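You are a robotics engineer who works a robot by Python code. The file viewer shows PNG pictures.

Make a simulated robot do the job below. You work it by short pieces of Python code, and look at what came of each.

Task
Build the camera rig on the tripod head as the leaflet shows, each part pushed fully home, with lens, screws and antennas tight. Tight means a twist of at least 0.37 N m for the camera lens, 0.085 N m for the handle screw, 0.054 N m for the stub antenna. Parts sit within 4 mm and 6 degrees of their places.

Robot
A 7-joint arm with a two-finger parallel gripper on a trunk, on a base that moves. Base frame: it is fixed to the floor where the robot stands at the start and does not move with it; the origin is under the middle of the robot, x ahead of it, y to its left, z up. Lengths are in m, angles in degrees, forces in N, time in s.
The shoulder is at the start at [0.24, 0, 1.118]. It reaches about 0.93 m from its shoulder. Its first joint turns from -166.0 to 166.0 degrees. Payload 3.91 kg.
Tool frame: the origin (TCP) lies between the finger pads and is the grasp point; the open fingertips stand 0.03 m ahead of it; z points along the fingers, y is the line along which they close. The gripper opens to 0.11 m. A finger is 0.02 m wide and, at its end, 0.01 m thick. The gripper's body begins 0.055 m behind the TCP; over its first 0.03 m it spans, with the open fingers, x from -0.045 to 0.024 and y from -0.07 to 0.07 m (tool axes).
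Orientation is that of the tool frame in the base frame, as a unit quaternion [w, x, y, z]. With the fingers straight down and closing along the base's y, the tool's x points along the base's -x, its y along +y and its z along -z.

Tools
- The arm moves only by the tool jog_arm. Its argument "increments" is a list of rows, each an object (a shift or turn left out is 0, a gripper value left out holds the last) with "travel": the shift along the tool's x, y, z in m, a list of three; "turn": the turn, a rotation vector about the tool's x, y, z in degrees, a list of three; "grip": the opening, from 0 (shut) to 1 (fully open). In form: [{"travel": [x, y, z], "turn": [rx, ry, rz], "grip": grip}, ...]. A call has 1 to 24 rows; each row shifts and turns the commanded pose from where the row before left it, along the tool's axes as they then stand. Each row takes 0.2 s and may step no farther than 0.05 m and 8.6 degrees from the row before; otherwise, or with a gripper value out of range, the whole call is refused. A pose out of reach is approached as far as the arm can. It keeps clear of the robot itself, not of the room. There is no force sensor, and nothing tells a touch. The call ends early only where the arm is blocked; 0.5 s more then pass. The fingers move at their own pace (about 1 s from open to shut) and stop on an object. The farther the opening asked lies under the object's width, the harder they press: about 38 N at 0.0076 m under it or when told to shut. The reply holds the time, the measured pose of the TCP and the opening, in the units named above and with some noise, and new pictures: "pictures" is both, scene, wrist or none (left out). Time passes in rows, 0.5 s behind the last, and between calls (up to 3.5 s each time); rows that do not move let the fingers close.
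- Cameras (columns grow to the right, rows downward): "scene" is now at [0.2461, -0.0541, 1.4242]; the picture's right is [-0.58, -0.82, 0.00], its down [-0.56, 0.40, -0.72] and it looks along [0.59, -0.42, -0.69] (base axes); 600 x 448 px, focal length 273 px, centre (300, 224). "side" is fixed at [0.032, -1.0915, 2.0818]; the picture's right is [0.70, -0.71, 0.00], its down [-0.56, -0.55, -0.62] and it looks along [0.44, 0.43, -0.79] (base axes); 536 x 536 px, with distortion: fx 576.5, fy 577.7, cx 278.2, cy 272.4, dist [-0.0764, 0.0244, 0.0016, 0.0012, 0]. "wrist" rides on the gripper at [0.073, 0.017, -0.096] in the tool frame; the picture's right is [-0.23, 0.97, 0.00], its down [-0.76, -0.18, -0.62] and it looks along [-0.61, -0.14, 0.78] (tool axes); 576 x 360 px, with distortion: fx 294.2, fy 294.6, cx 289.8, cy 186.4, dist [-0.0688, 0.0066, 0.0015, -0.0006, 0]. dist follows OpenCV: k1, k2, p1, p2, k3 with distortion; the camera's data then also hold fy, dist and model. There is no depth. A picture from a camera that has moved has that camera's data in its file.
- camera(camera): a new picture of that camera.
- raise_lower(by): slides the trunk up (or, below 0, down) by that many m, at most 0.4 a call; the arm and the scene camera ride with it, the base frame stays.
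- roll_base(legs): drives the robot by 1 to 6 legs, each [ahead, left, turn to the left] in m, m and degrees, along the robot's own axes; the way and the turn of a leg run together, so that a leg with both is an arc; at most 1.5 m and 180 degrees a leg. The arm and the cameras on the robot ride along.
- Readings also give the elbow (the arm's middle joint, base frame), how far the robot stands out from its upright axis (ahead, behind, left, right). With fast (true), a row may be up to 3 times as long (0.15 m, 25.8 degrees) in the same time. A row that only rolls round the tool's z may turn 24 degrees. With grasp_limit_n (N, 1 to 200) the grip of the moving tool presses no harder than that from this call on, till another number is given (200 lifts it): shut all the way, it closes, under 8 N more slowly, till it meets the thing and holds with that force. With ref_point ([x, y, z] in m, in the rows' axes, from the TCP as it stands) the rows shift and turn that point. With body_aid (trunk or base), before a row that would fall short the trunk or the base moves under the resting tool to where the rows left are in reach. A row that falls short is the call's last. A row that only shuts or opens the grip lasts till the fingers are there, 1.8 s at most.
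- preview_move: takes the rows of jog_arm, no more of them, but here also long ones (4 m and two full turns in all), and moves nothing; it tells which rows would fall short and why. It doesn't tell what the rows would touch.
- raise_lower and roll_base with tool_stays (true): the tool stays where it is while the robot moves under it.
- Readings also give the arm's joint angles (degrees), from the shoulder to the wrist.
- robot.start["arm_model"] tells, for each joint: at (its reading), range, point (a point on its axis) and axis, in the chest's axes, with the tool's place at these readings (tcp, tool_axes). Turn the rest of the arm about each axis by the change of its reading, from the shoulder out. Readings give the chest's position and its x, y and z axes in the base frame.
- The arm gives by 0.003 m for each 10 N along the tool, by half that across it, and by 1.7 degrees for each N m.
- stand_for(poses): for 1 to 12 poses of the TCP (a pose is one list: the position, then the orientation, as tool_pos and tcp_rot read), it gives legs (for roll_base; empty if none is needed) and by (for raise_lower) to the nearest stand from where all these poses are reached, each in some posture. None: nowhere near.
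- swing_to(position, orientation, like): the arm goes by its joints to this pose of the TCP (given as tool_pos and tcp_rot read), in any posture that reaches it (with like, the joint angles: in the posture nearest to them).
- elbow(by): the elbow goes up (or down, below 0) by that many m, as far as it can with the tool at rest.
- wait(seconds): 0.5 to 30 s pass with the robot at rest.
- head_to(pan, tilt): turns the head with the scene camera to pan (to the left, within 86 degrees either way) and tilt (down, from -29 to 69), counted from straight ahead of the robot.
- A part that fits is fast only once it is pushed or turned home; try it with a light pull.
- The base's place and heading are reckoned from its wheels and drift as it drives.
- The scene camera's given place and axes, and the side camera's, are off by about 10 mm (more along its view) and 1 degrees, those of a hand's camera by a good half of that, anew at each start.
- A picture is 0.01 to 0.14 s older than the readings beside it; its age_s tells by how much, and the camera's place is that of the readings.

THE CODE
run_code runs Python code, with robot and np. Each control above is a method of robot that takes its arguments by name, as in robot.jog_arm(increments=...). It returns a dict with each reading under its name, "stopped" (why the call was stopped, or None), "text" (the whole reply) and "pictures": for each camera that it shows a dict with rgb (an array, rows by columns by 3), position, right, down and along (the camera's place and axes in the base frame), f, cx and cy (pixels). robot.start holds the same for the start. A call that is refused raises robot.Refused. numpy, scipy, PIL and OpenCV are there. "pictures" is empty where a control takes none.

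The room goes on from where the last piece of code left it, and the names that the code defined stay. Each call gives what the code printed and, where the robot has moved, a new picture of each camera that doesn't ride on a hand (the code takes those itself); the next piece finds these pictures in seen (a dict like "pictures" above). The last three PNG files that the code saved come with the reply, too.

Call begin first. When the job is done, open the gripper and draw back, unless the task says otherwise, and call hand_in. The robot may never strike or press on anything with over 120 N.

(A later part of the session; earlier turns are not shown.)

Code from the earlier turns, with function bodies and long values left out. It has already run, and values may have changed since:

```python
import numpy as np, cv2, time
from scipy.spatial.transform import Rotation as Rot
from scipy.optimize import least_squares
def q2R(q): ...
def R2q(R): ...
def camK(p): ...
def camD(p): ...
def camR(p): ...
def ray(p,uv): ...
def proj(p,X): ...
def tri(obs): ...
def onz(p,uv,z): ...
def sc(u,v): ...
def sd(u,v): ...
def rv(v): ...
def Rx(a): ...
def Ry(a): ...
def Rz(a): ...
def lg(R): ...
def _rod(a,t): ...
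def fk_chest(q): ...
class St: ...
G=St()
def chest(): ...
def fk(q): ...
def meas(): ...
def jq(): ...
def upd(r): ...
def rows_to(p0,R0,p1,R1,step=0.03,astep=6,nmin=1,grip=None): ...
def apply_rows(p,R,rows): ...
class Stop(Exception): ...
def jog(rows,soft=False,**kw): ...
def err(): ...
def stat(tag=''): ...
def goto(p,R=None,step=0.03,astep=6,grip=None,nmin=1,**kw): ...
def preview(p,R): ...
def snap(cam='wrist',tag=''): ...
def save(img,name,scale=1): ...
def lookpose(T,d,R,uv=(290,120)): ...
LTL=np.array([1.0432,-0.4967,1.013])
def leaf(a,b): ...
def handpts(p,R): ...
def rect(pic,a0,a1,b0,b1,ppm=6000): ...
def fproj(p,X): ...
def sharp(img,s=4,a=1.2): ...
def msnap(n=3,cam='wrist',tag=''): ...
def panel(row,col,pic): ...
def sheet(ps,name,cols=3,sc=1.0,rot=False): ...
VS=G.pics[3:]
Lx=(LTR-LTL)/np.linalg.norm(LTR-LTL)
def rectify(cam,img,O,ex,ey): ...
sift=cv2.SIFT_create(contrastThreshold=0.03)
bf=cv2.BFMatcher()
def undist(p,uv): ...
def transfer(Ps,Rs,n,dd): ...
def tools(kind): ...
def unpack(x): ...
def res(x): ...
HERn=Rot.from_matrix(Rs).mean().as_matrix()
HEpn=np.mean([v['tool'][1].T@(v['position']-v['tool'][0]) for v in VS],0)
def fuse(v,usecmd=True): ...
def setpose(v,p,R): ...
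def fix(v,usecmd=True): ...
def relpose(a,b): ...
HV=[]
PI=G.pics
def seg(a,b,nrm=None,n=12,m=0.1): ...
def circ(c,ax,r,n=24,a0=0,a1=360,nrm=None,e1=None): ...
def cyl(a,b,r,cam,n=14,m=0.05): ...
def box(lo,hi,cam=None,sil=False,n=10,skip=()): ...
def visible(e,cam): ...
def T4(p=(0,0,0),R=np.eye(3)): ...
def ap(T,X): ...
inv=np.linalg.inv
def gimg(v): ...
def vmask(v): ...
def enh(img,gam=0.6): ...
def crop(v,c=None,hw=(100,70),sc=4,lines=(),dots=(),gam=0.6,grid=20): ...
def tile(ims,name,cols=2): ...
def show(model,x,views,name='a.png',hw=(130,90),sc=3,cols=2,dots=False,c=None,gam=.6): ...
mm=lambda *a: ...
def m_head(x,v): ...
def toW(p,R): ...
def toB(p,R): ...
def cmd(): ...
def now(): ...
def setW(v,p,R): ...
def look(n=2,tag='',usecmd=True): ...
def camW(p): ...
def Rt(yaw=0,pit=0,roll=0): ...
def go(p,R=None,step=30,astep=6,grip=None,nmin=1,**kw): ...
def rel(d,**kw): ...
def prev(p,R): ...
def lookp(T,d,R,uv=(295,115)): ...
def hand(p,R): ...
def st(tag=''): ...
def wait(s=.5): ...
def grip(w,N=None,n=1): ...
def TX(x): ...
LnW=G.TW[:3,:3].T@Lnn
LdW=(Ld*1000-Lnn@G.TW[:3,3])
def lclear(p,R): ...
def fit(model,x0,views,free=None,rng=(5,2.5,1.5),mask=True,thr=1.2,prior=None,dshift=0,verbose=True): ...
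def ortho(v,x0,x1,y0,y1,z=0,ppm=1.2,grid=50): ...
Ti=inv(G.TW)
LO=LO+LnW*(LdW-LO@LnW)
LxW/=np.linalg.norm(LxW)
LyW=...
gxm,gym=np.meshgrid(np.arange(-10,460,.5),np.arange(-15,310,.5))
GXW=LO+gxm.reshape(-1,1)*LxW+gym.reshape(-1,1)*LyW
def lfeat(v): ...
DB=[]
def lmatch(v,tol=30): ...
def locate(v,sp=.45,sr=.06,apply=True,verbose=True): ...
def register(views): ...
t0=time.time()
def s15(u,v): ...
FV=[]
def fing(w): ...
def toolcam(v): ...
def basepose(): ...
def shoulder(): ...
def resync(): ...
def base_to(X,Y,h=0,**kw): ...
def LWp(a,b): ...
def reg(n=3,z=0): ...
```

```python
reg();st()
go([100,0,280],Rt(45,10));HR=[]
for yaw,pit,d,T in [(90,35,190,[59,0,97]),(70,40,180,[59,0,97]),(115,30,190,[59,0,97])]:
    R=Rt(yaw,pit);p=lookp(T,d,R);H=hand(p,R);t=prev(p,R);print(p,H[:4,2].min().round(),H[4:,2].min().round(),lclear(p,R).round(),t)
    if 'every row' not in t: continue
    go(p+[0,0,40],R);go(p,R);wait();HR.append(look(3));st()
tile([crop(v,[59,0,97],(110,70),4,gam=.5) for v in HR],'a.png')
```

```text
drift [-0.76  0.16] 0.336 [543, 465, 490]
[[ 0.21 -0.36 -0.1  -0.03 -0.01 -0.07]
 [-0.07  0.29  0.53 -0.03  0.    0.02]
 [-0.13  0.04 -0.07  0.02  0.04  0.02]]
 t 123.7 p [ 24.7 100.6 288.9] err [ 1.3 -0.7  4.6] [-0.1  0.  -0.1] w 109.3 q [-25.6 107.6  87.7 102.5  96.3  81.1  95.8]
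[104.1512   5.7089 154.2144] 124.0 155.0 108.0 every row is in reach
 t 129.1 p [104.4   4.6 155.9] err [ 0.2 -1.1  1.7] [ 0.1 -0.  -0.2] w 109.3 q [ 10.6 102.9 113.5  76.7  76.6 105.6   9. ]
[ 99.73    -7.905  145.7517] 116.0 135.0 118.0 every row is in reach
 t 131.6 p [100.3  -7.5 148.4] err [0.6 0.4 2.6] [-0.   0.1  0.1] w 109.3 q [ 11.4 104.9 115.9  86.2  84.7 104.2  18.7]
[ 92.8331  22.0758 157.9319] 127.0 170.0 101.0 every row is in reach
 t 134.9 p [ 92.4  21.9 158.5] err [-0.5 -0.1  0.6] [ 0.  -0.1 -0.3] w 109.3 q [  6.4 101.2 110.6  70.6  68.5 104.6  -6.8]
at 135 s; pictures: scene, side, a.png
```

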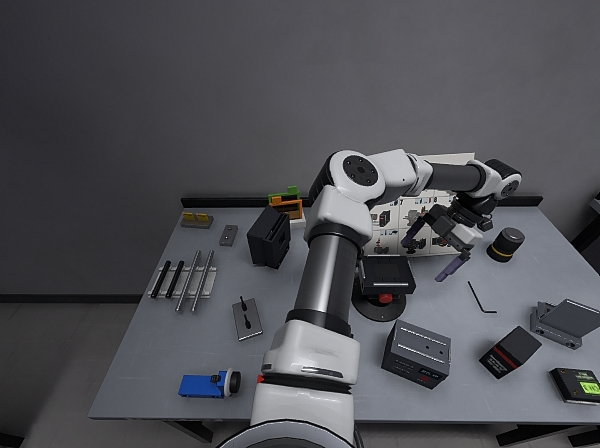

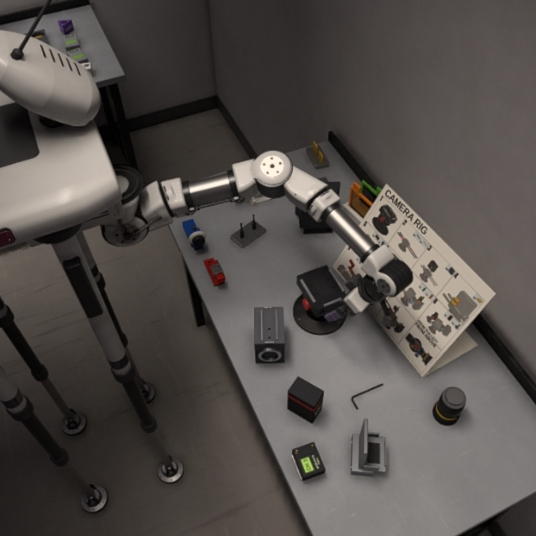

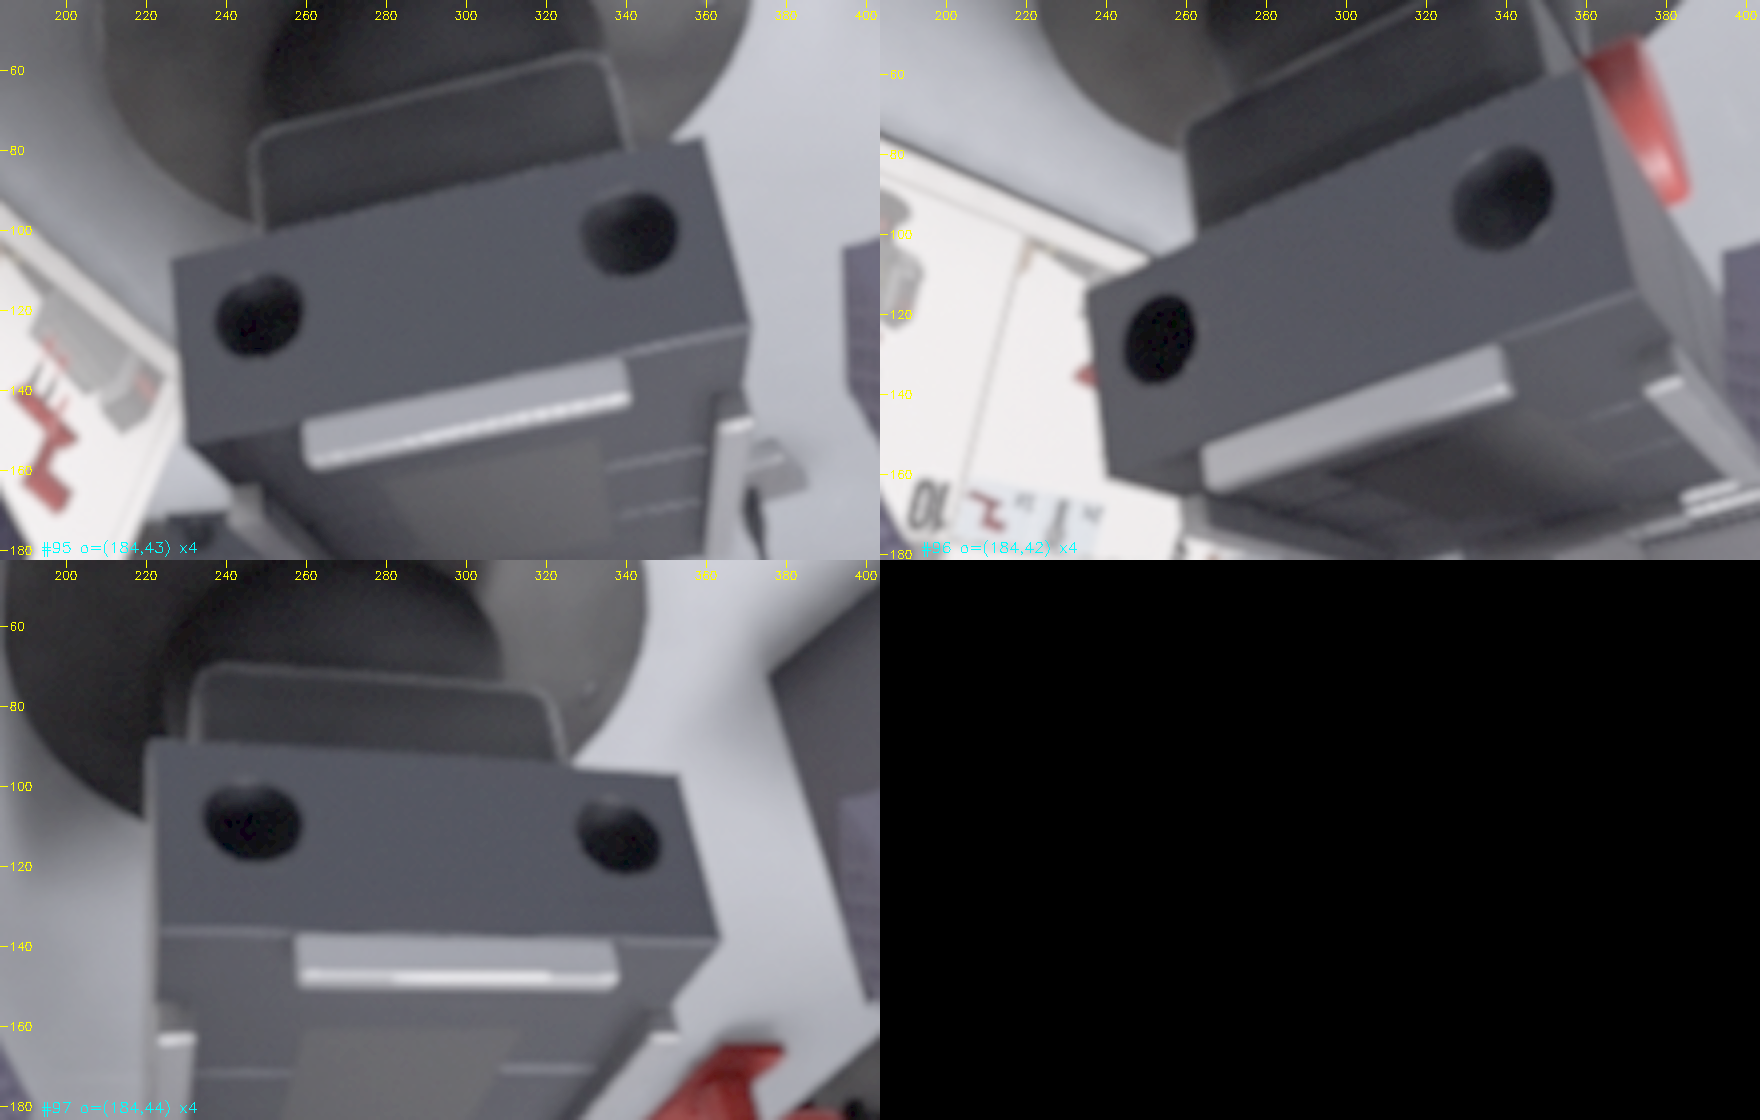

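```python
G.P=np.diag([1.5**2]*3+[.25**2]*3);G.kp=G.cp.copy();G.free=True
def kf(gate=True):
    d=(G.cp-G.kp)*1000;G.kp=G.cp.copy()
    F=np.eye(6);F[:3,3:]=-np.radians(1)*np.array([[0,-d[2],d[1]],[d[2],0,-d[0]],[-d[1],d[0],0]])
    G.P=F@G.P@F.T+np.diag([.05**2]*3+[.004**2]*3)
    if not G.free or np.linalg.norm(d)<2: return
    z=np.r_[err()[0],err()[1]];S=G.P+np.diag([.85**2]*3+[.2**2]*3)
    if z@np.linalg.solve(S,z)>30: print('kf: large error',z.round(1));return
    K=G.P@np.linalg.inv(S);x=K@z;G.P=(np.eye(6)-K)@G.P
    G.cp=G.cp+x[:3]/1000;G.cR=rv(x[3:])@G.cR;G.kp=G.cp.copy()
def go(p,R=None,step=30,astep=6,grip=None,nmin=1,free=None,**kw):
    if R is None: R=G.R
    G.R=R;G.p=np.array(p,float)
    pb,Rb=toB(np.array(p,float),R)
    r=goto(pb,Rb,step/1000,astep,grip,nmin,**kw)
    f=G.free
    if free is not None:G.free=free
    if r['stopped']: G.P=np.diag([1.5**2]*3+[.25**2]*3);G.kp=G.cp.copy();G.p=cmd()[0]
    else: kf()
    G.free=f
    return r
def rel(d,**kw): return go(G.p+np.array(d,float),**kw)
_resync=resync
def resync(): _resync();G.P=np.diag([1.2**2]*3+[.2**2]*3);G.kp=G.cp.copy();G.p,G.R=cmd()
G.p,G.R=cmd()
for v in HR:
    fix(v,False);setW(v,*toW(v['tp'],v['tR']))
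def m_face(sg):
    def m(x,v):
        def ef(cam):
            E=[circ([0,s*x['S']/2,0],[1,0,0],x['r'],28) for s in(1,-1)]
            h=x['W']/2
            E+=[seg([0,-h,x['z0']],[0,h,x['z0']]),seg([0,-h,x['z0']],[0,-h,x['z1']],n=6),seg([0,h,x['z0']],[0,h,x['z1']],n=6),seg([0,-h,x['z1']],[0,-27,x['z1']],n=4),seg([0,h,x['z1']],[0,27,x['z1']],n=4)]
            return E
        return TX(x),ef
    return m
xr=fit(m_face(1),dict(x=59,y=0,z=95,a=0,S=60,r=7.8,W=88,z0=-15,z1=20),HR,'x y z S r W z0 z1',dshift=.45)
show(m_face(1),xr,HR,hw=(100,60),gam=.5)
go([100,0,240]);go([0,-20,260],Rt(200,0));go([-100,0,240],Rt(270,20));st()
HL=[]
for yaw,pit,d,T in [(270,30,190,[-59,0,97]),(290,32,185,[-59,0,97]),(250,25,190,[-59,0,97])]:
    R=Rt(yaw,pit);p=lookp(T,d,R);H=hand(p,R);t=prev(p,R);print(p,H[:4,2].min().round(),H[4:,2].min().round(),lclear(p,R).round(),t)
```

```text
fit n [86, 87, 86] med 0.17 x=60.43(0.95) y=0.17(0.36) z=96.29(0.65) S=59.65(0.37) r=7.54(0.06) W=88.69(0.55) z0=-14.98(0.13) z1=19.00(0.15)
 shifts [[-0.1, 0.6, -0.4], [0.1, -0.2, -0.0], [-0.0, -0.2, 0.4]]
 t 142.4 p [-99.9  -1.1 239.5] err [ 0.  -0.7 -0.3] [ 0.  -0.1  0. ] w 109.3 q [ -54.8  104.2   87.9  118.    66.7   67.6 -150.4]
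[-98.9929  -5.7089 157.9319] 127.0 170.0 104.0 every row is in reach
[-92.5678 -18.7151 153.7396] 123.0 161.0 113.0 every row is in reach
[-93.4003   6.4453 161.1856] 130.0 184.0 96.0 every row is in reach
at 142 s; pictures: scene, side, a.png
```

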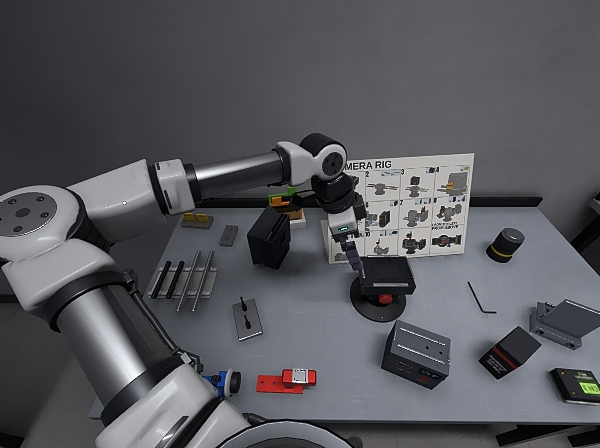

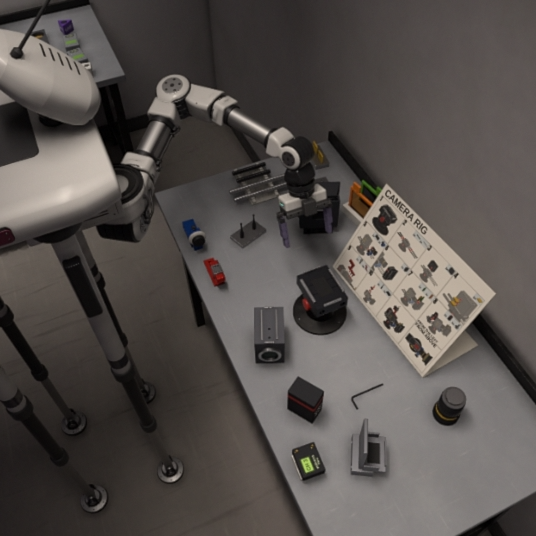

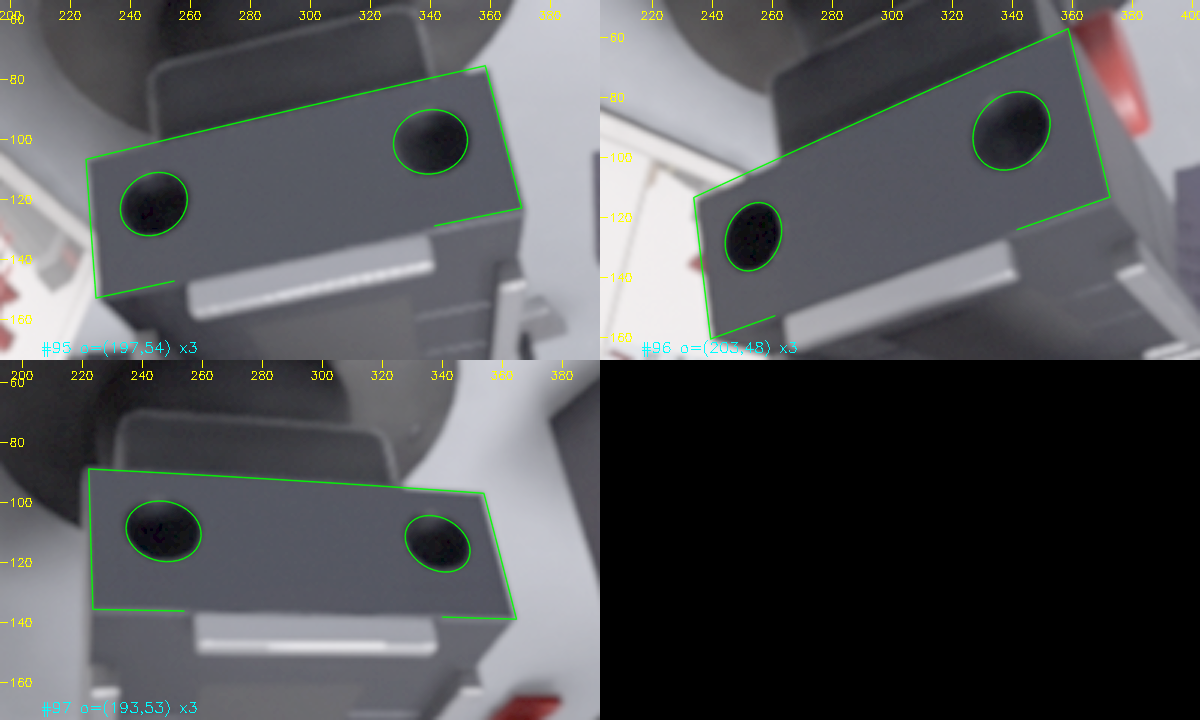

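```python
def views(lst,n=3,lift=0,minz=None,uv=(295,115),verbose=False):
    out=[]
    for yaw,pit,d,T in lst:
        R=Rt(yaw,pit);p=lookp(T,d,R,uv);H=hand(p,R)
        if minz is not None: assert H[:,2].min()>minz,(p,H[:,2].min())
        assert p[0]<-230 or p[0]>370 or lclear(p,R)>20,(p,lclear(p,R))
        t=prev(p,R)
        if 'every row' not in t: print(p,t);continue
        if lift: rel([0,0,lift]);go(p+[0,0,lift],R)
        go(p,R);wait();out.append(look(n))
        if verbose: st()
    return out
HL=views([(270,30,190,[-59,0,97]),(290,32,185,[-59,0,97]),(250,25,190,[-59,0,97])],lift=15,verbose=True)
xl=fit(m_face(-1),dict(x=-59,y=0,z=96,a=0,S=60,r=7.6,W=88,z0=-15,z1=19),HL,'x y z r W z0 z1',dshift=.45)
xr=fit(m_face(1),dict(xr,S=60),HR,'x y z r W z0 z1',dshift=.45)
go([-120,-20,270],Rt(250,0));go([-400,-40,270],Rt(180,0));st()
RC=np.array([-550,30,25.])
RV=views([(90,0,260,RC)],verbose=True)
tile([crop(RV[0],None,(288,180),2.5,grid=40)],'b.png')
```

```text
t 145.3 p [-98.2  -5.  158.9] err [0.6 0.5 0.8] [-0.2  0.3 -0.2] w 109.3 q [ -58.2   93.1   96.2  119.7   73.7   57.8 -145.2]
 t 148.7 p [-91.3 -18.4 154.1] err [1.1 0.3 0.3] [0.  0.1 0.3] w 109.3 q [ -56.4  115.2  109.5  129.5   76.7   28.  -173. ]
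 t 152.1 p [-93.9   5.6 161.3] err [-0.5 -0.8  0.1] [ 0.  -0.  -0.2] w 109.3 q [ -49.9  102.9  101.2  111.7   59.7   60.6 -120.3]
fit n [88, 87, 86] med 0.16 x=-59.27(0.41) y=-0.10(0.29) z=94.99(0.40) r=7.62(0.04) W=89.21(0.20) z0=-15.00(0.11) z1=19.21(0.10)
 shifts [[-0.2, 0.1, 0.0], [-0.1, -0.2, -0.5], [0.5, 0.1, 0.4]]
fit n [86, 87, 86] med 0.17 x=59.57(0.35) y=0.11(0.39) z=95.78(0.39) r=7.59(0.03) W=89.19(0.19) z0=-15.06(0.10) z1=19.10(0.11)
 shifts [[-0.0, 0.4, -0.3], [0.1, -0.6, -0.1], [-0.1, 0.0, 0.5]]
 t 156.6 p [-399.6  -40.1  269.5] err [ 0.3 -0.  -0.5] [-0.1  0.3  0.1] w 109.3 q [-84.5  97.1  77.1 115.5  78.2  98.6 -32.5]
 t 160.7 p [-517.6   28.3  158.8] err [-0.5 -1.5 -1.9] [-0.2 -0.1  0.2] w 109.3 q [-80.   87.5  87.4  92.2  92.3  93.   78.1]
at 161 s; pictures: scene, side, b.png
```

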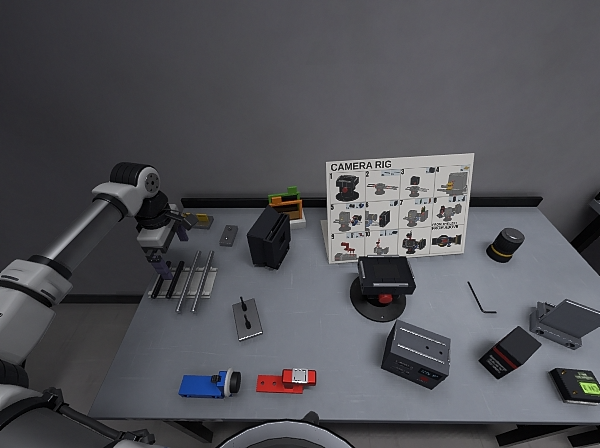

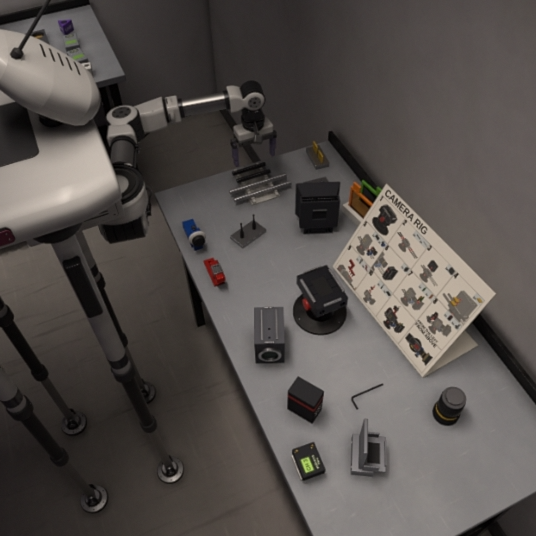

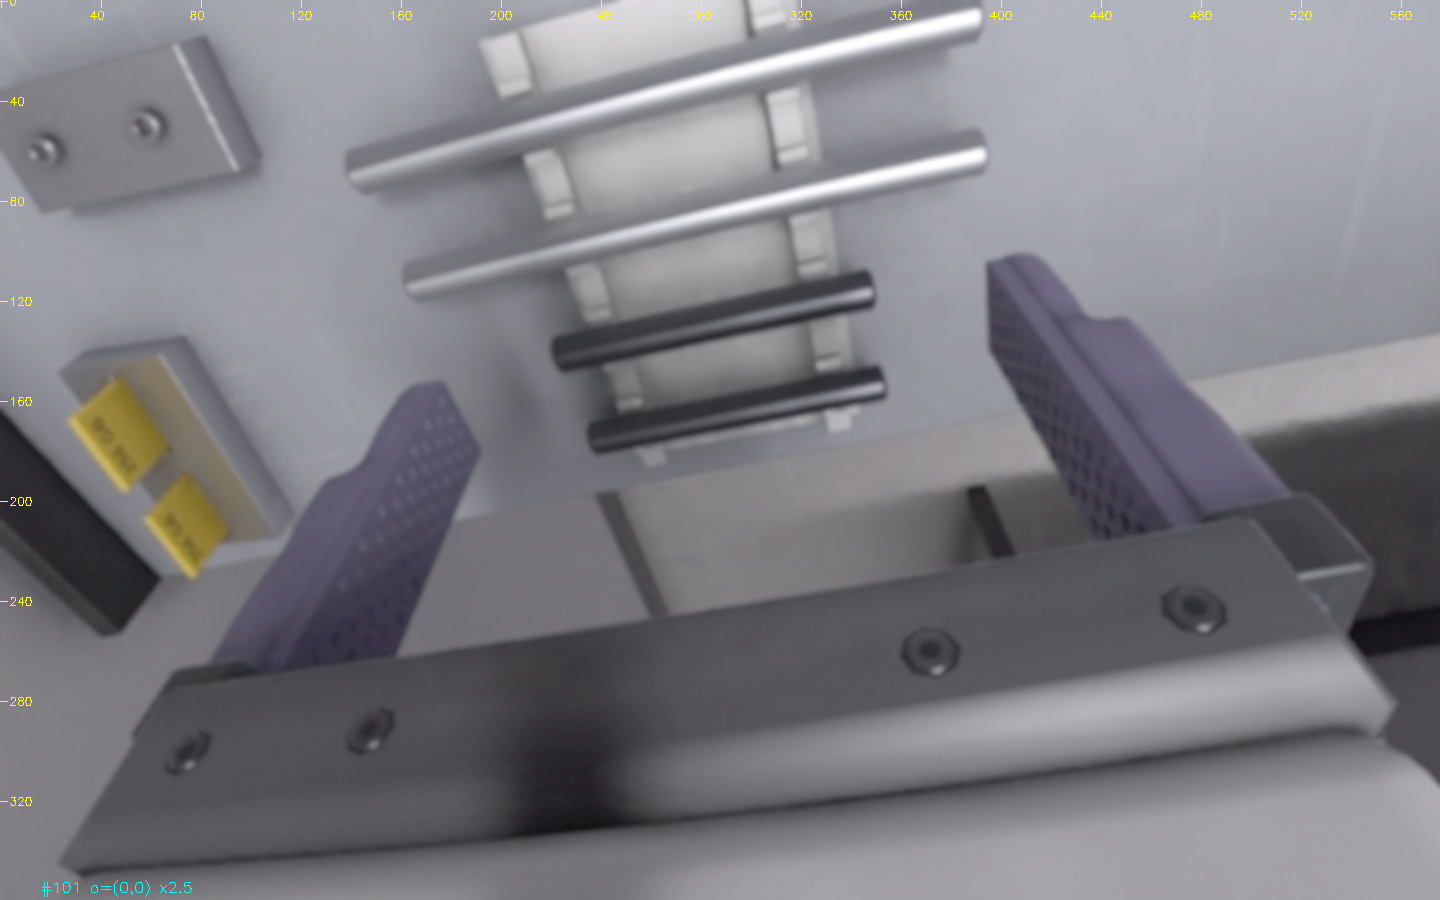

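```python
RV+=views([(30,10,250,RC),(100,-25,240,RC+[-10,0,0]),(160,-10,250,RC),(230,-5,260,RC)],lift=25,verbose=True,minz=100)
tile([crop(v,(290,110),(190,110),2.3,grid=40) for v in RV[1:]],'b.png')
```

```text
t 165.0 p [-522.6  -12.1  146.7] err [1.3 1.  1.3] [ 0.  -0.  -0.1] w 109.3 q [-91.2  87.6  90.  107.2  99.5  83.7 134.2]
 t 169.7 p [-587.9   28.2  143.9] err [-0.4  1.1  1.2] [ 0.3  0.1 -0.1] w 109.3 q [-80.   82.4  83.6  67.3  74.5  93.9  92.2]
 t 174.0 p [-548.5   36.5  156.7] err [0.2 0.2 1.2] [ 0.2  0.3 -0.4] w 109.3 q [-84.8  87.9  89.7  91.2  89.9  80.5  14.5]
 t 178.5 p [-565.1   42.4  164.6] err [ 1.  -0.9  0.8] [ 0.   0.2 -0.2] w 109.3 q [-80.   92.7  92.5  86.9  91.6  84.9 -56.6]
at 178 s; pictures: scene, side, b.png
```

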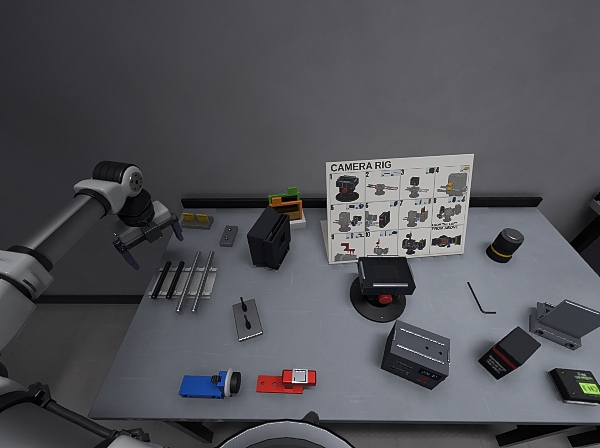

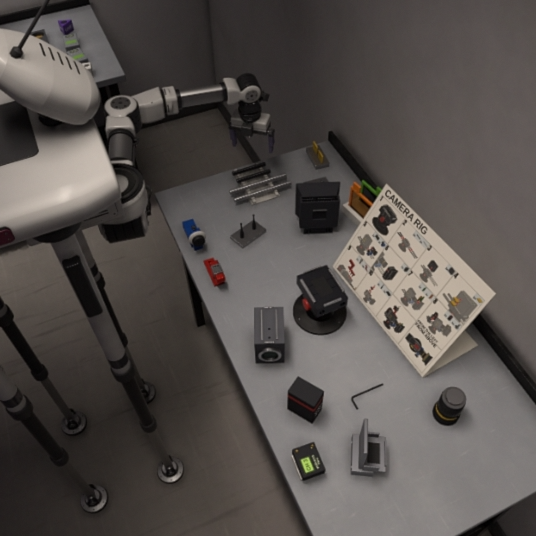

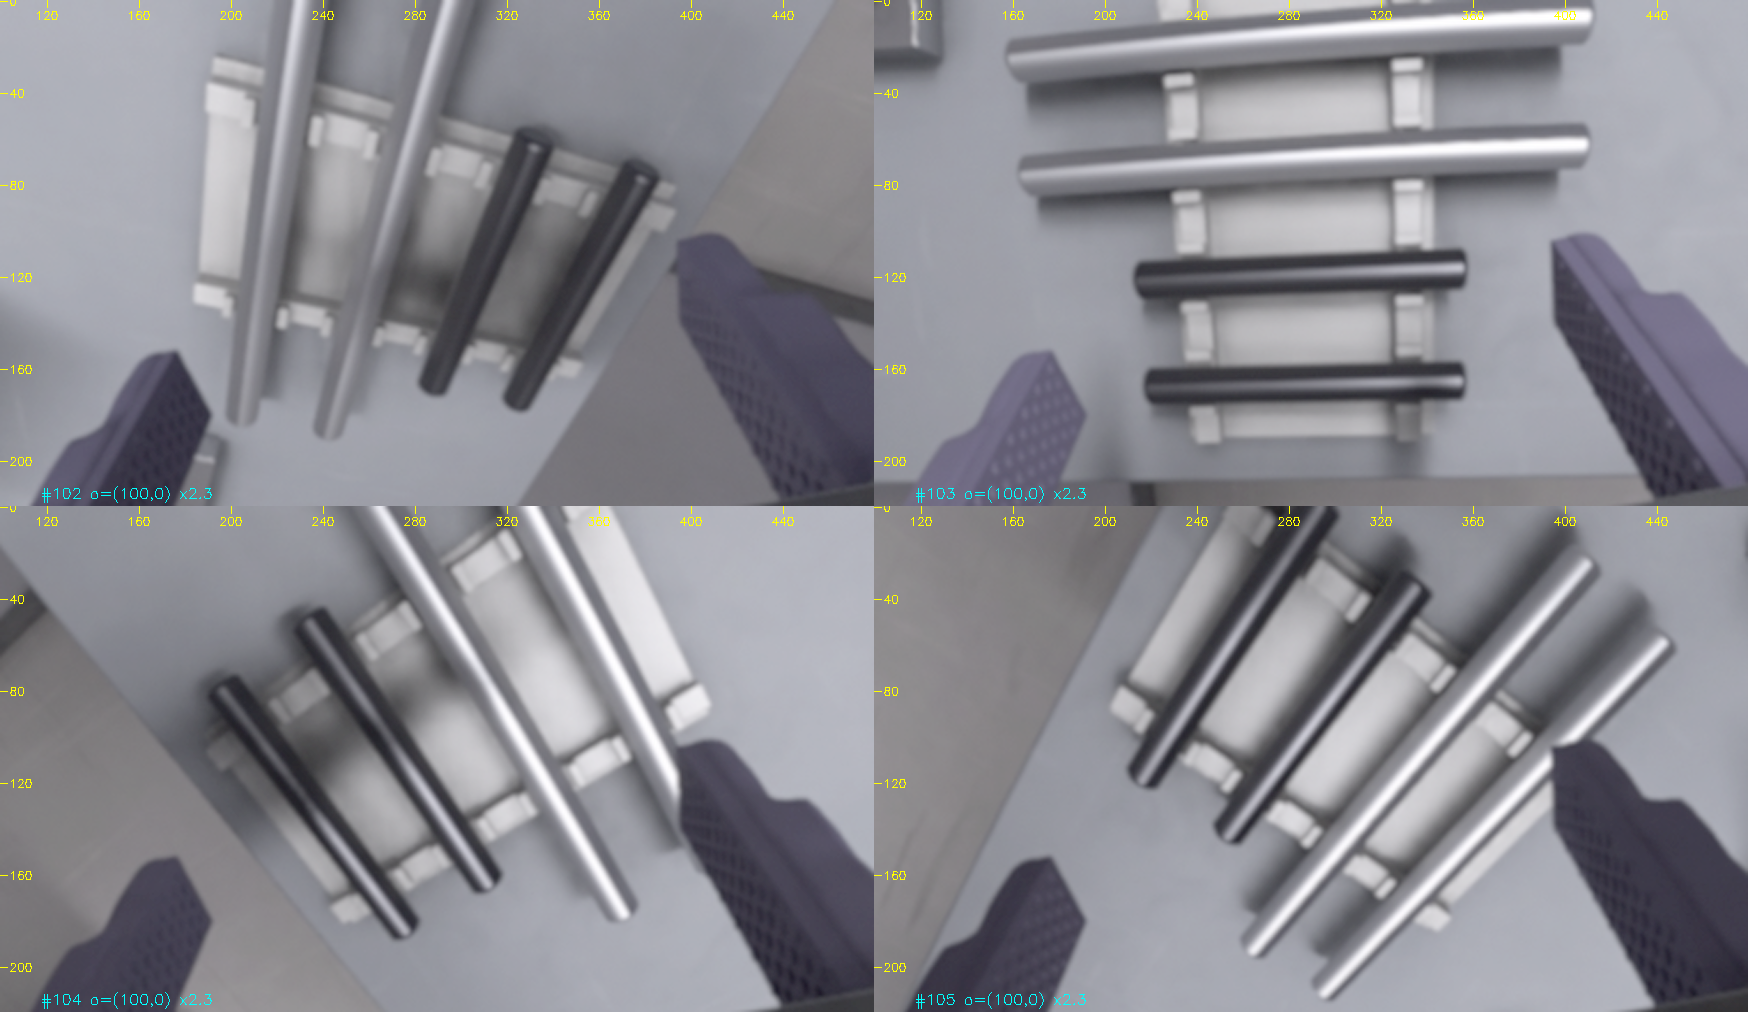

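```python
def T3(*o): return tri([(PI[o[i]],(o[i+1],o[i+2])) for i in range(0,len(o),3)])
print(T3(101,238,174,103,219,167.5,104,197,80),T3(101,352,152,103,355,165,104,274,183,105,216,116))
print(T3(101,223,141,103,215,121.5,104,234,50),T3(101,347,115,103,356,116,104,311,163,105,254,141))
print(T3(101,163,112,103,165,76,105,408,27),T3(101,392,60,103,409,63,104,370,176,105,265,191))
print(T3(101,141,68,103,160,26,105,443,60),T3(101,392,8,103,411,9,105,296,210))
def endcap(c,ax,r,cam,n=8):
    # silhouette half of an end circle
    ax=np.array(ax,float);w=cam-np.array(c);s=w@ax;w=w-ax*s;w/=np.linalg.norm(w)
    return circ(c,ax,r,n,-50,50,e1=(w if s<0 else -w))
def m_rod(x,v):
    def ef(cam):
        h=x['L']/2;return cyl([-h,0,0],[h,0,0],x['r'],cam,24)+[endcap([s*h,0,0],[s,0,0],x['r'],cam) for s in(1,-1)]
    return TX(x),ef
```

```text
(array([-602.8898,   99.2028,   18.3998]), array([1.1803, 1.3993, 1.0331])) (array([-605.5262,  -17.1539,   14.1675]), array([0.2496, 1.1387, 1.3846, 0.2749]))
(array([-563.1995,   99.7257,   18.0129]), array([0.6362, 0.6776, 0.751 ])) (array([-564.2692,  -17.1673,   15.8008]), array([0.3595, 1.0372, 0.4721, 0.3317]))
(array([-522.6166,  138.4864,   20.5129]), array([1.5484, 1.3169, 1.8871])) (array([-524.3862,  -58.2868,   16.1351]), array([0.2989, 0.7492, 0.1839, 0.4079]))
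(array([-482.9364,  138.5391,   20.5854]), array([0.7804, 1.1124, 0.8511])) (array([-485.3793,  -58.0446,   18.9915]), array([1.0507, 0.7163, 1.6884]))
at 178 s; pictures: none, as the robot has not moved
```

```python
def m_rods(x,v):
    def ef(cam):
        E=[]
        for i in range(4):
            h=(x['L1'] if i<2 else x['L2'])/2;a=np.array([x['x%d'%i],x['y%d'%i]-h,0]);b=a+[0,2*h,0]
            E+=cyl(a,b,x['r'],cam,14)+[endcap(a,[0,-1,0],x['r'],cam,5),endcap(b,[0,1,0],x['r'],cam,5)]
        return E
    return TX(x),ef
xo=dict(x=-545,y=41,z=17.5,a=-.6,b=0,c=0,L1=120,L2=200,r=7.4,x0=-59.5,x1=-19,x2=21.5,x3=61,y0=0,y1=0,y2=0,y3=0)
xo=fit(m_rods,xo,RV,'z a b c L1 L2 r x0 x1 x2 x3 y0 y1 y2 y3',dshift=.45,rng=(4,2,1.5));show(m_rods,xo,RV[:4],hw=(140,100),sc=3)
```

```text
fit n [142, 131, 143, 113, 127] med 0.22 z=15.62(0.74) a=-0.32(0.03) b=-0.13(0.16) c=-0.06(0.11) L1=119.14(0.35) L2=198.30(0.60) r=7.26(0.03) x0=-59.40(0.34) x1=-19.25(0.29) x2=21.00(0.28) x3=61.13(0.31) y0=0.17(0.25) y1=0.12(0.24) y2=0.61(0.27) y3=0.63(0.27)
 shifts [[0.3, 0.0, 0.2], [0.3, 0.2, 0.6], [-0.5, -0.0, -0.2], [-0.1, -0.2, -0.2], [-0.1, 0.0, -0.2]]
at 178 s; pictures: a.png
```

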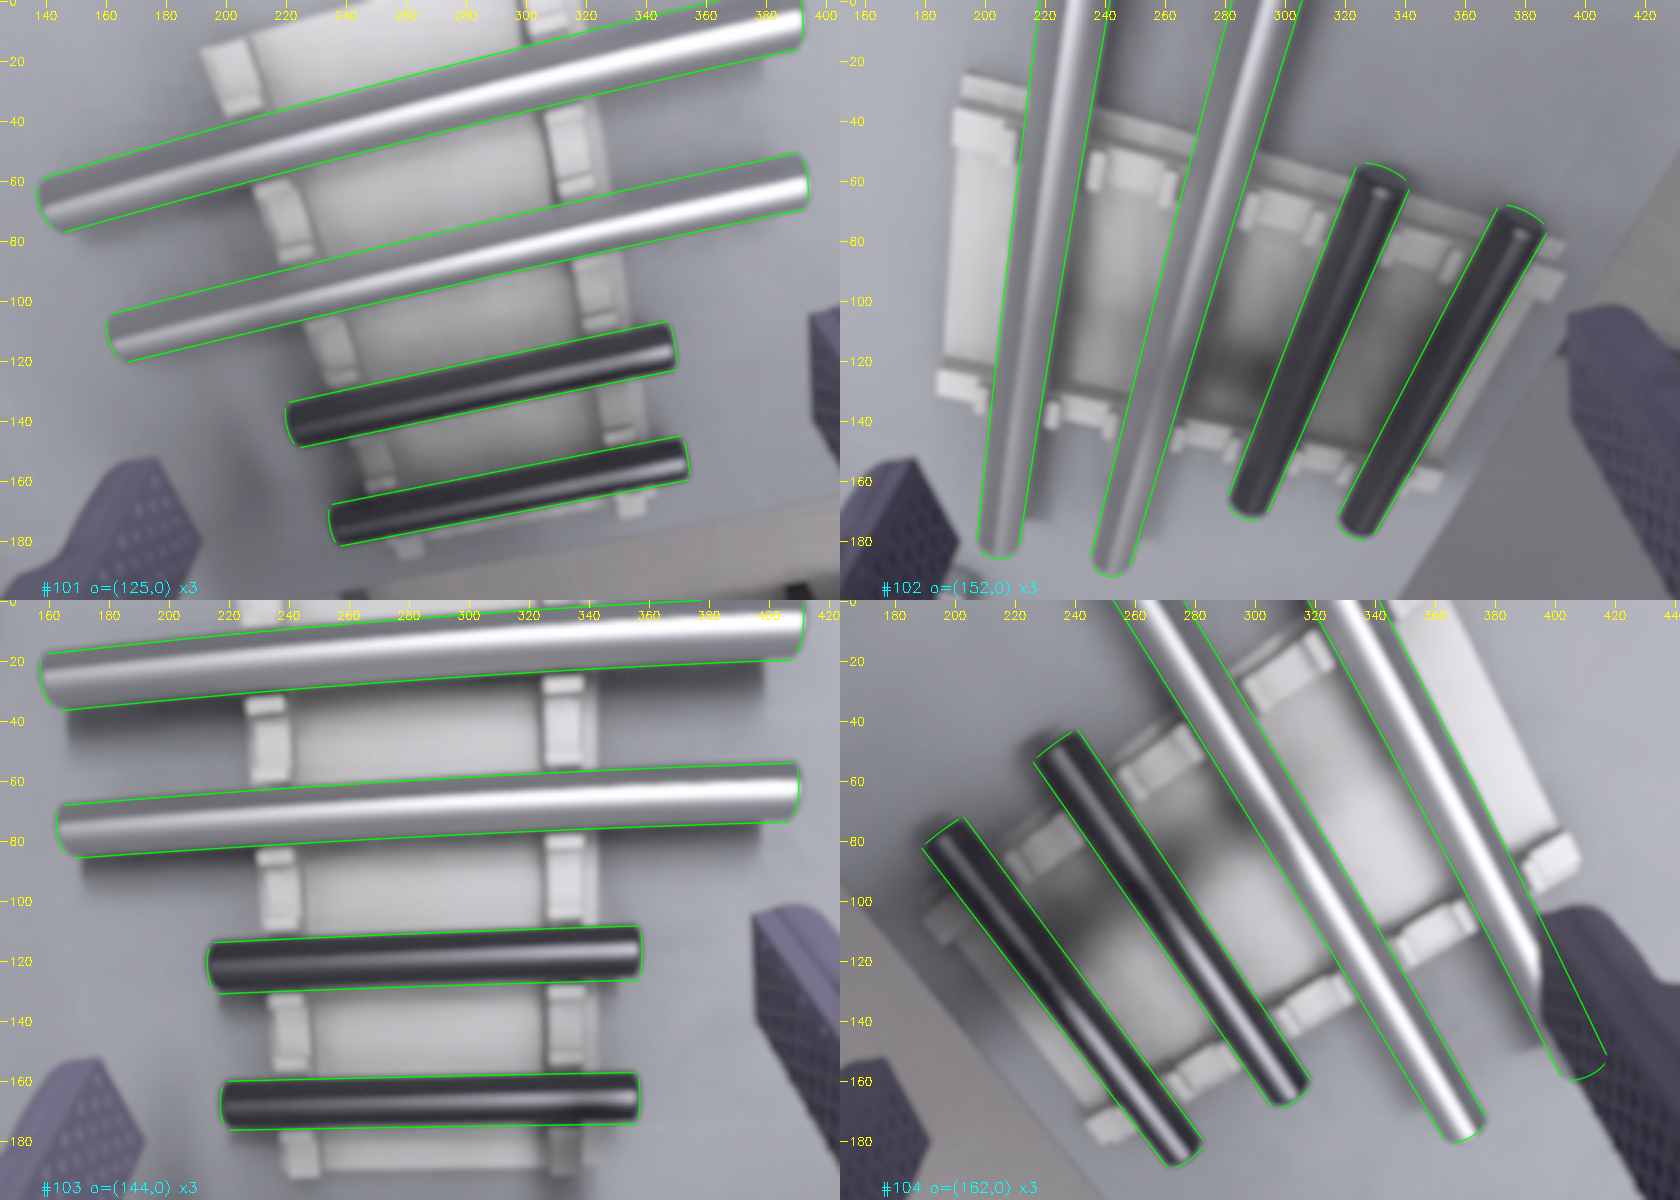

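```python
BODY=np.array([(0,275),(65,262),(470,203),(520,192),(556,205),(576,260),(576,360),(0,360)])
def vmask(v):
    if 'mask' in v: return v['mask']
    m=np.full((360,576),255,np.uint8);cv2.fillPoly(m,[BODY],0);c=toolcam(v);w=v['w']*1000/2
    for s in(1,-1):
        for (t,z0,z1,hx) in[(10.5,8,30.3,10.3),(17,-15,9,11),(22,-55,-15,12)]:
            P=np.array([[x,s*y+.4,z] for x in(-hx,hx) for y in(w-.3,w+t) for z in(z0,z1)])
            cv2.fillConvexPoly(m,cv2.convexHull(fproj(c,P).astype(np.int32)),0)
    v['mask']=cv2.erode(m,np.ones((5,5),np.uint8));return v['mask']
def tpos():
    v=robot.camera(camera='wrist')['pictures']['wrist'];Rc=camR(v)@HERn.T;mp,mR=meas()
    R=Rot.from_matrix([Rc,mR]).mean(weights=[4,1]).as_matrix()
    return toW((v['position']-Rc@HEpn+mp)/2,R)
def terr():
    p,R=tpos();return p-G.p,lg(R@G.R.T)
def push(d,dist,step=2,lim=2.5,latlim=4,show=True,bias=0,**kw):
    d=np.array(d,float);d/=np.linalg.norm(d);p0=G.p.copy();s=0
    while s<dist-1e-6:
        s=min(dist,s+step);go(p0+d*s,step=min(step,4),free=False,**kw);e,r=terr();lag=-e@d-bias;lat=e-d*(e@d)
        if show: print('s %.1f at'%s,(G.p+e).round(1),'lag %.1f'%lag,'lat',lat.round(1),'rot',r.round(1),'w %.1f'%(G.last['gripper_width']*1000))
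        if lag>lim or np.linalg.norm(lat)>latlim: return False
    return True
def full(v,name='w.png',sc=2.5,lines=(),gam=.6): tile([crop(v,None,(288,180),sc,lines,gam=gam,grid=40)],name)
def rodc(i): return ap(TX(xo),[xo['x%d'%i],xo['y%d'%i],0])*[1,1,0]+[0,0,16.3]
print([rodc(i) for i in range(4)])
Rg=Rt(180+xo['a'])
c=rodc(1);pg=c+[0,-4,22]
go(pg+[0,0,90],Rg,grip=30/110);go(pg+[0,0,30]);go(pg+[0,0,18]);st();v=look();show(m_rods,xo,[v],hw=(200,110),sc=3.5,c=(290,110))
```

```text
[array([-604.3985,   41.4969,   16.3   ]), array([-564.25,   41.23,   16.3 ]), array([-523.9953,   41.4928,   16.3   ]), array([-483.8715,   41.2899,   16.3   ])]
 t 182.1 p [-563.8   35.3   57. ] err [ 0.4 -1.7  0.6] [0.2 0.3 0.2] w 30.8 q [-78.4  85.   99.5  81.9  93.9  79.7  -3.8]
at 182 s; pictures: scene, side, a.png
```

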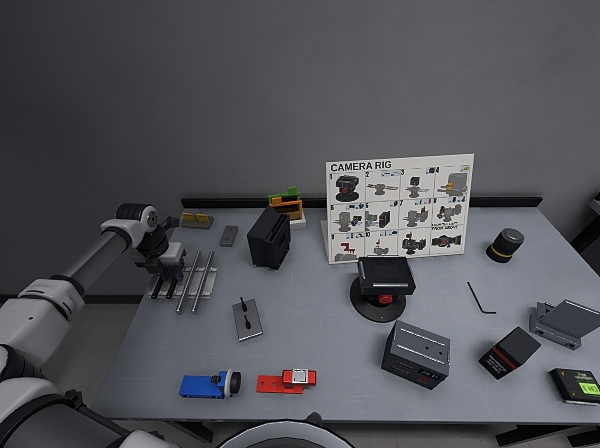

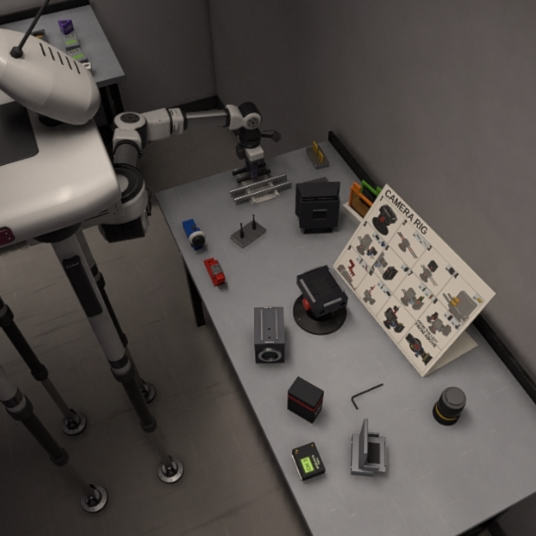

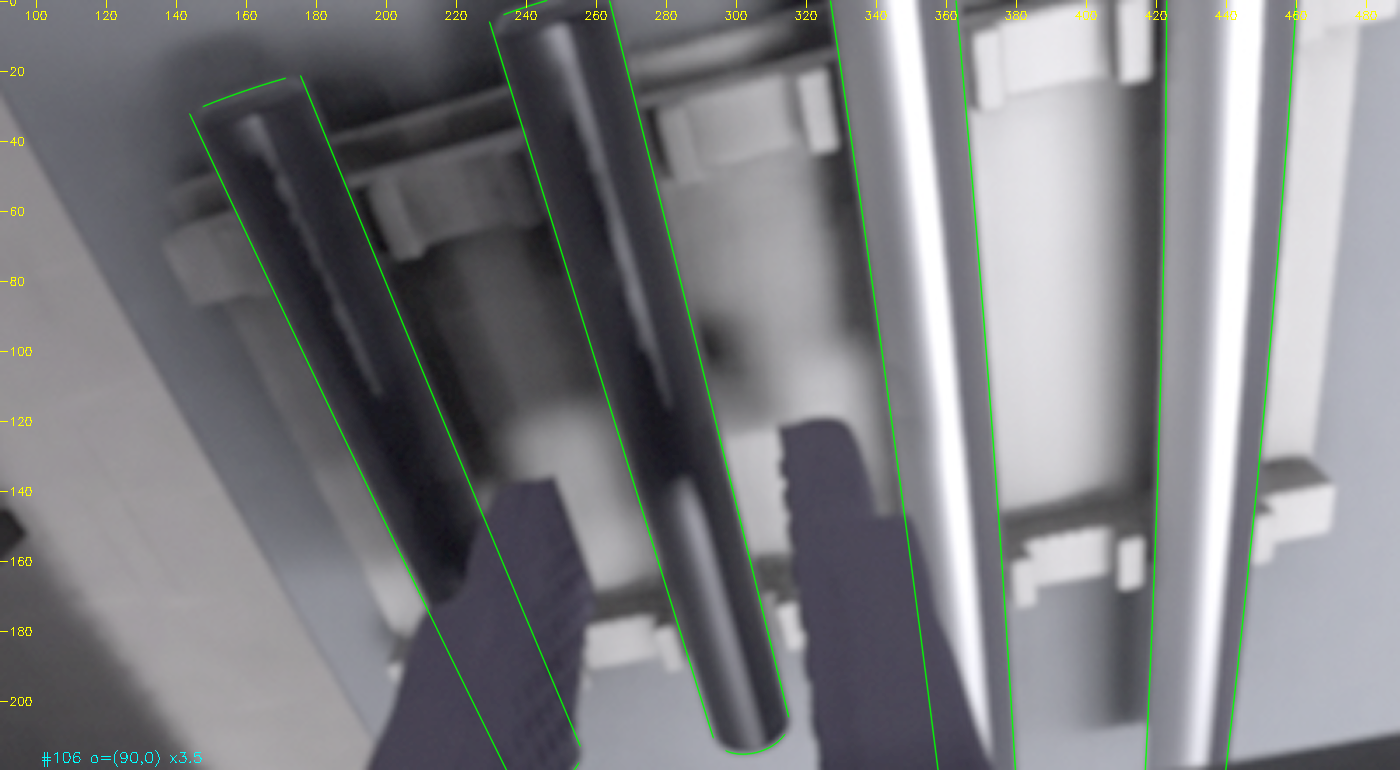

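```python
xo=fit(m_rods,xo,RV+[v],'z a b c L1 L2 r x0 x1 x2 x3 y0 y1 y2 y3',dshift=.45,rng=(2,1.5))
def m_rb(x,v):
    return TX(dict(x,z=0)),lambda cam:[seg([x['x0'],-30,x['z']],[x['x0'],30,x['z']]),seg([x['x1'],-30,x['z']],[x['x1'],30,x['z']])]
xb=fit(m_rb,dict(x=-544,y=41,a=-.3,z=3,x0=-80,x1=80),RV+[v],'z x0 x1',rng=(6,3,2));show(m_rb,xb,RV[1:4]+[v],hw=(200,110),sc=2,c=(290,110))
```

```text
fit n [142, 131, 143, 114, 132, 79] med 0.23 z=15.50(0.55) a=-0.30(0.03) b=-0.34(0.15) c=-0.14(0.10) L1=119.23(0.29) L2=198.26(0.50) r=7.31(0.03) x0=-59.39(0.29) x1=-19.28(0.25) x2=21.06(0.24) x3=61.17(0.27) y0=0.24(0.22) y1=0.18(0.21) y2=0.69(0.25) y3=0.66(0.25)
 shifts [[0.4, 0.0, 0.1], [0.4, 0.1, 0.5], [-0.5, 0.0, -0.2], [-0.1, -0.2, -0.3], [-0.0, 0.1, -0.1], [-0.1, -0.1, 0.1]]
fit n [3, 24, 12, 24, 23, 24] med 0.12 z=-0.48(0.23) x0=-84.68(0.11) x1=84.93(0.10)
at 182 s; pictures: a.png
```

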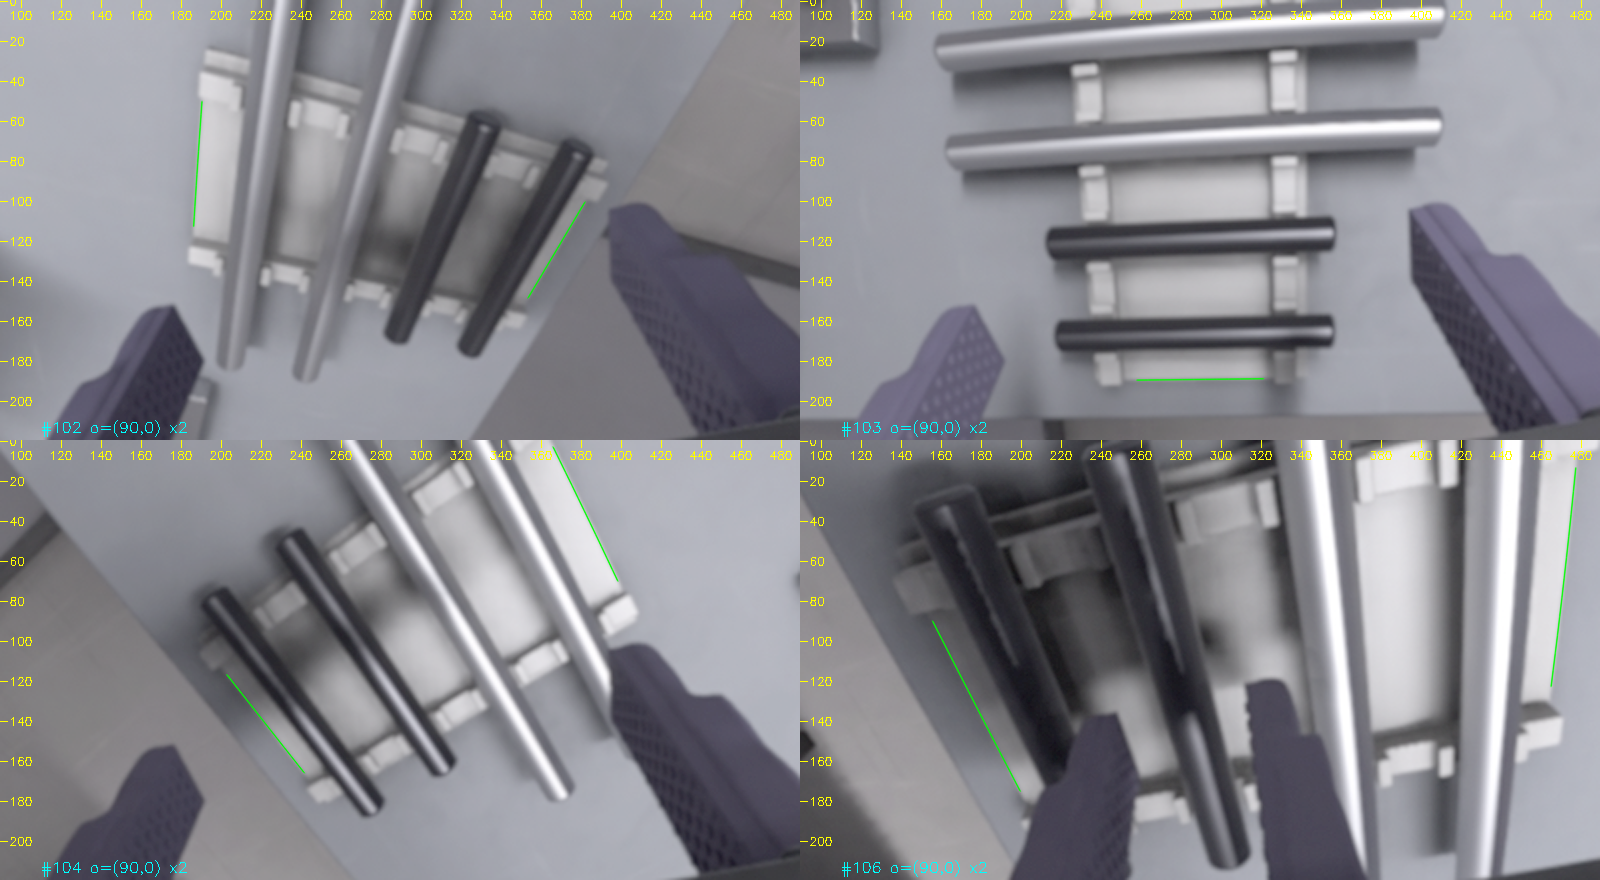

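```python
def rodc(i): return ap(TX(xo),[xo['x%d'%i],xo['y%d'%i],0])*[1,1,0]+[0,0,15.8]
def TT(v): return T4(v['tp'],v['tR'])
xo2=dict(xo,x0=-59.1,x1=-19.1,x2=20.9,x3=60.9,b=0,c=0)
def pickrod(i,dy,yaw=180):
    Rg=Rt(yaw+xo['a']);pg=rodc(i)+[0,dy,19.5]
    if np.linalg.norm((G.p-pg)[:2])>5:
        go(pg+[0,0,90],Rg,grip=30/110);go(pg+[0,0,25])
    go(pg,Rg,step=10);v=look();st()
    grip(0,N=200,n=2);v2=look(usecmd=False);st()
    go(pg+[0,0,15],step=5,free=False);go(pg+[0,0,80]);v3=look();st()
    return v,v2,v3
va,vb,vc=pickrod(1,-4)
xa=fit(m_rods,xo2,[va],'x y z',rng=(3,1.5));print(ap(inv(TT(va)),ap(TX(xa),[xo2['x1'],xo2['y1'],0])))
xb=fit(m_rods,xo2,[vb],'x y z',rng=(3,1.5));print(ap(inv(TT(vb)),ap(TX(xb),[xo2['x1'],xo2['y1'],0])))
tile([crop(v,(290,100),(140,100),3) for v in (va,vb,vc)],'a.png')
```

```text
t 183.1 p [-562.5   38.    36.4] err [1.7 0.7 1. ] [0.2 0.3 0.1] w 30.8 q [-77.6  83.3 100.9  80.3  95.1  78.   -3.4]
 t 184.0 p [-562.4   38.1   36.3] err [1.8 0.7 0.9] [0.2 0.3 0.1] w 13.7 q [-77.6  83.3 100.9  80.3  95.1  78.   -3.4]
 t 186.0 p [-563.5   37.6  116.3] err [0.7 0.3 0.9] [0.2 0.  0.2] w 13.7 q [-78.7  89.6  96.2  83.3  89.9  83.6  -4.2]
fit n [73] med 0.44 x=-544.87(0.05) y=40.50(0.08) z=16.59(0.12)
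[ 3.3005 -0.0947 18.9422]
fit n [63] med 0.37 x=-544.66(0.05) y=40.37(0.10) z=16.61(0.12)
[ 3.1082 -0.1098 18.8738]
at 186 s; pictures: scene, side, a.png
```

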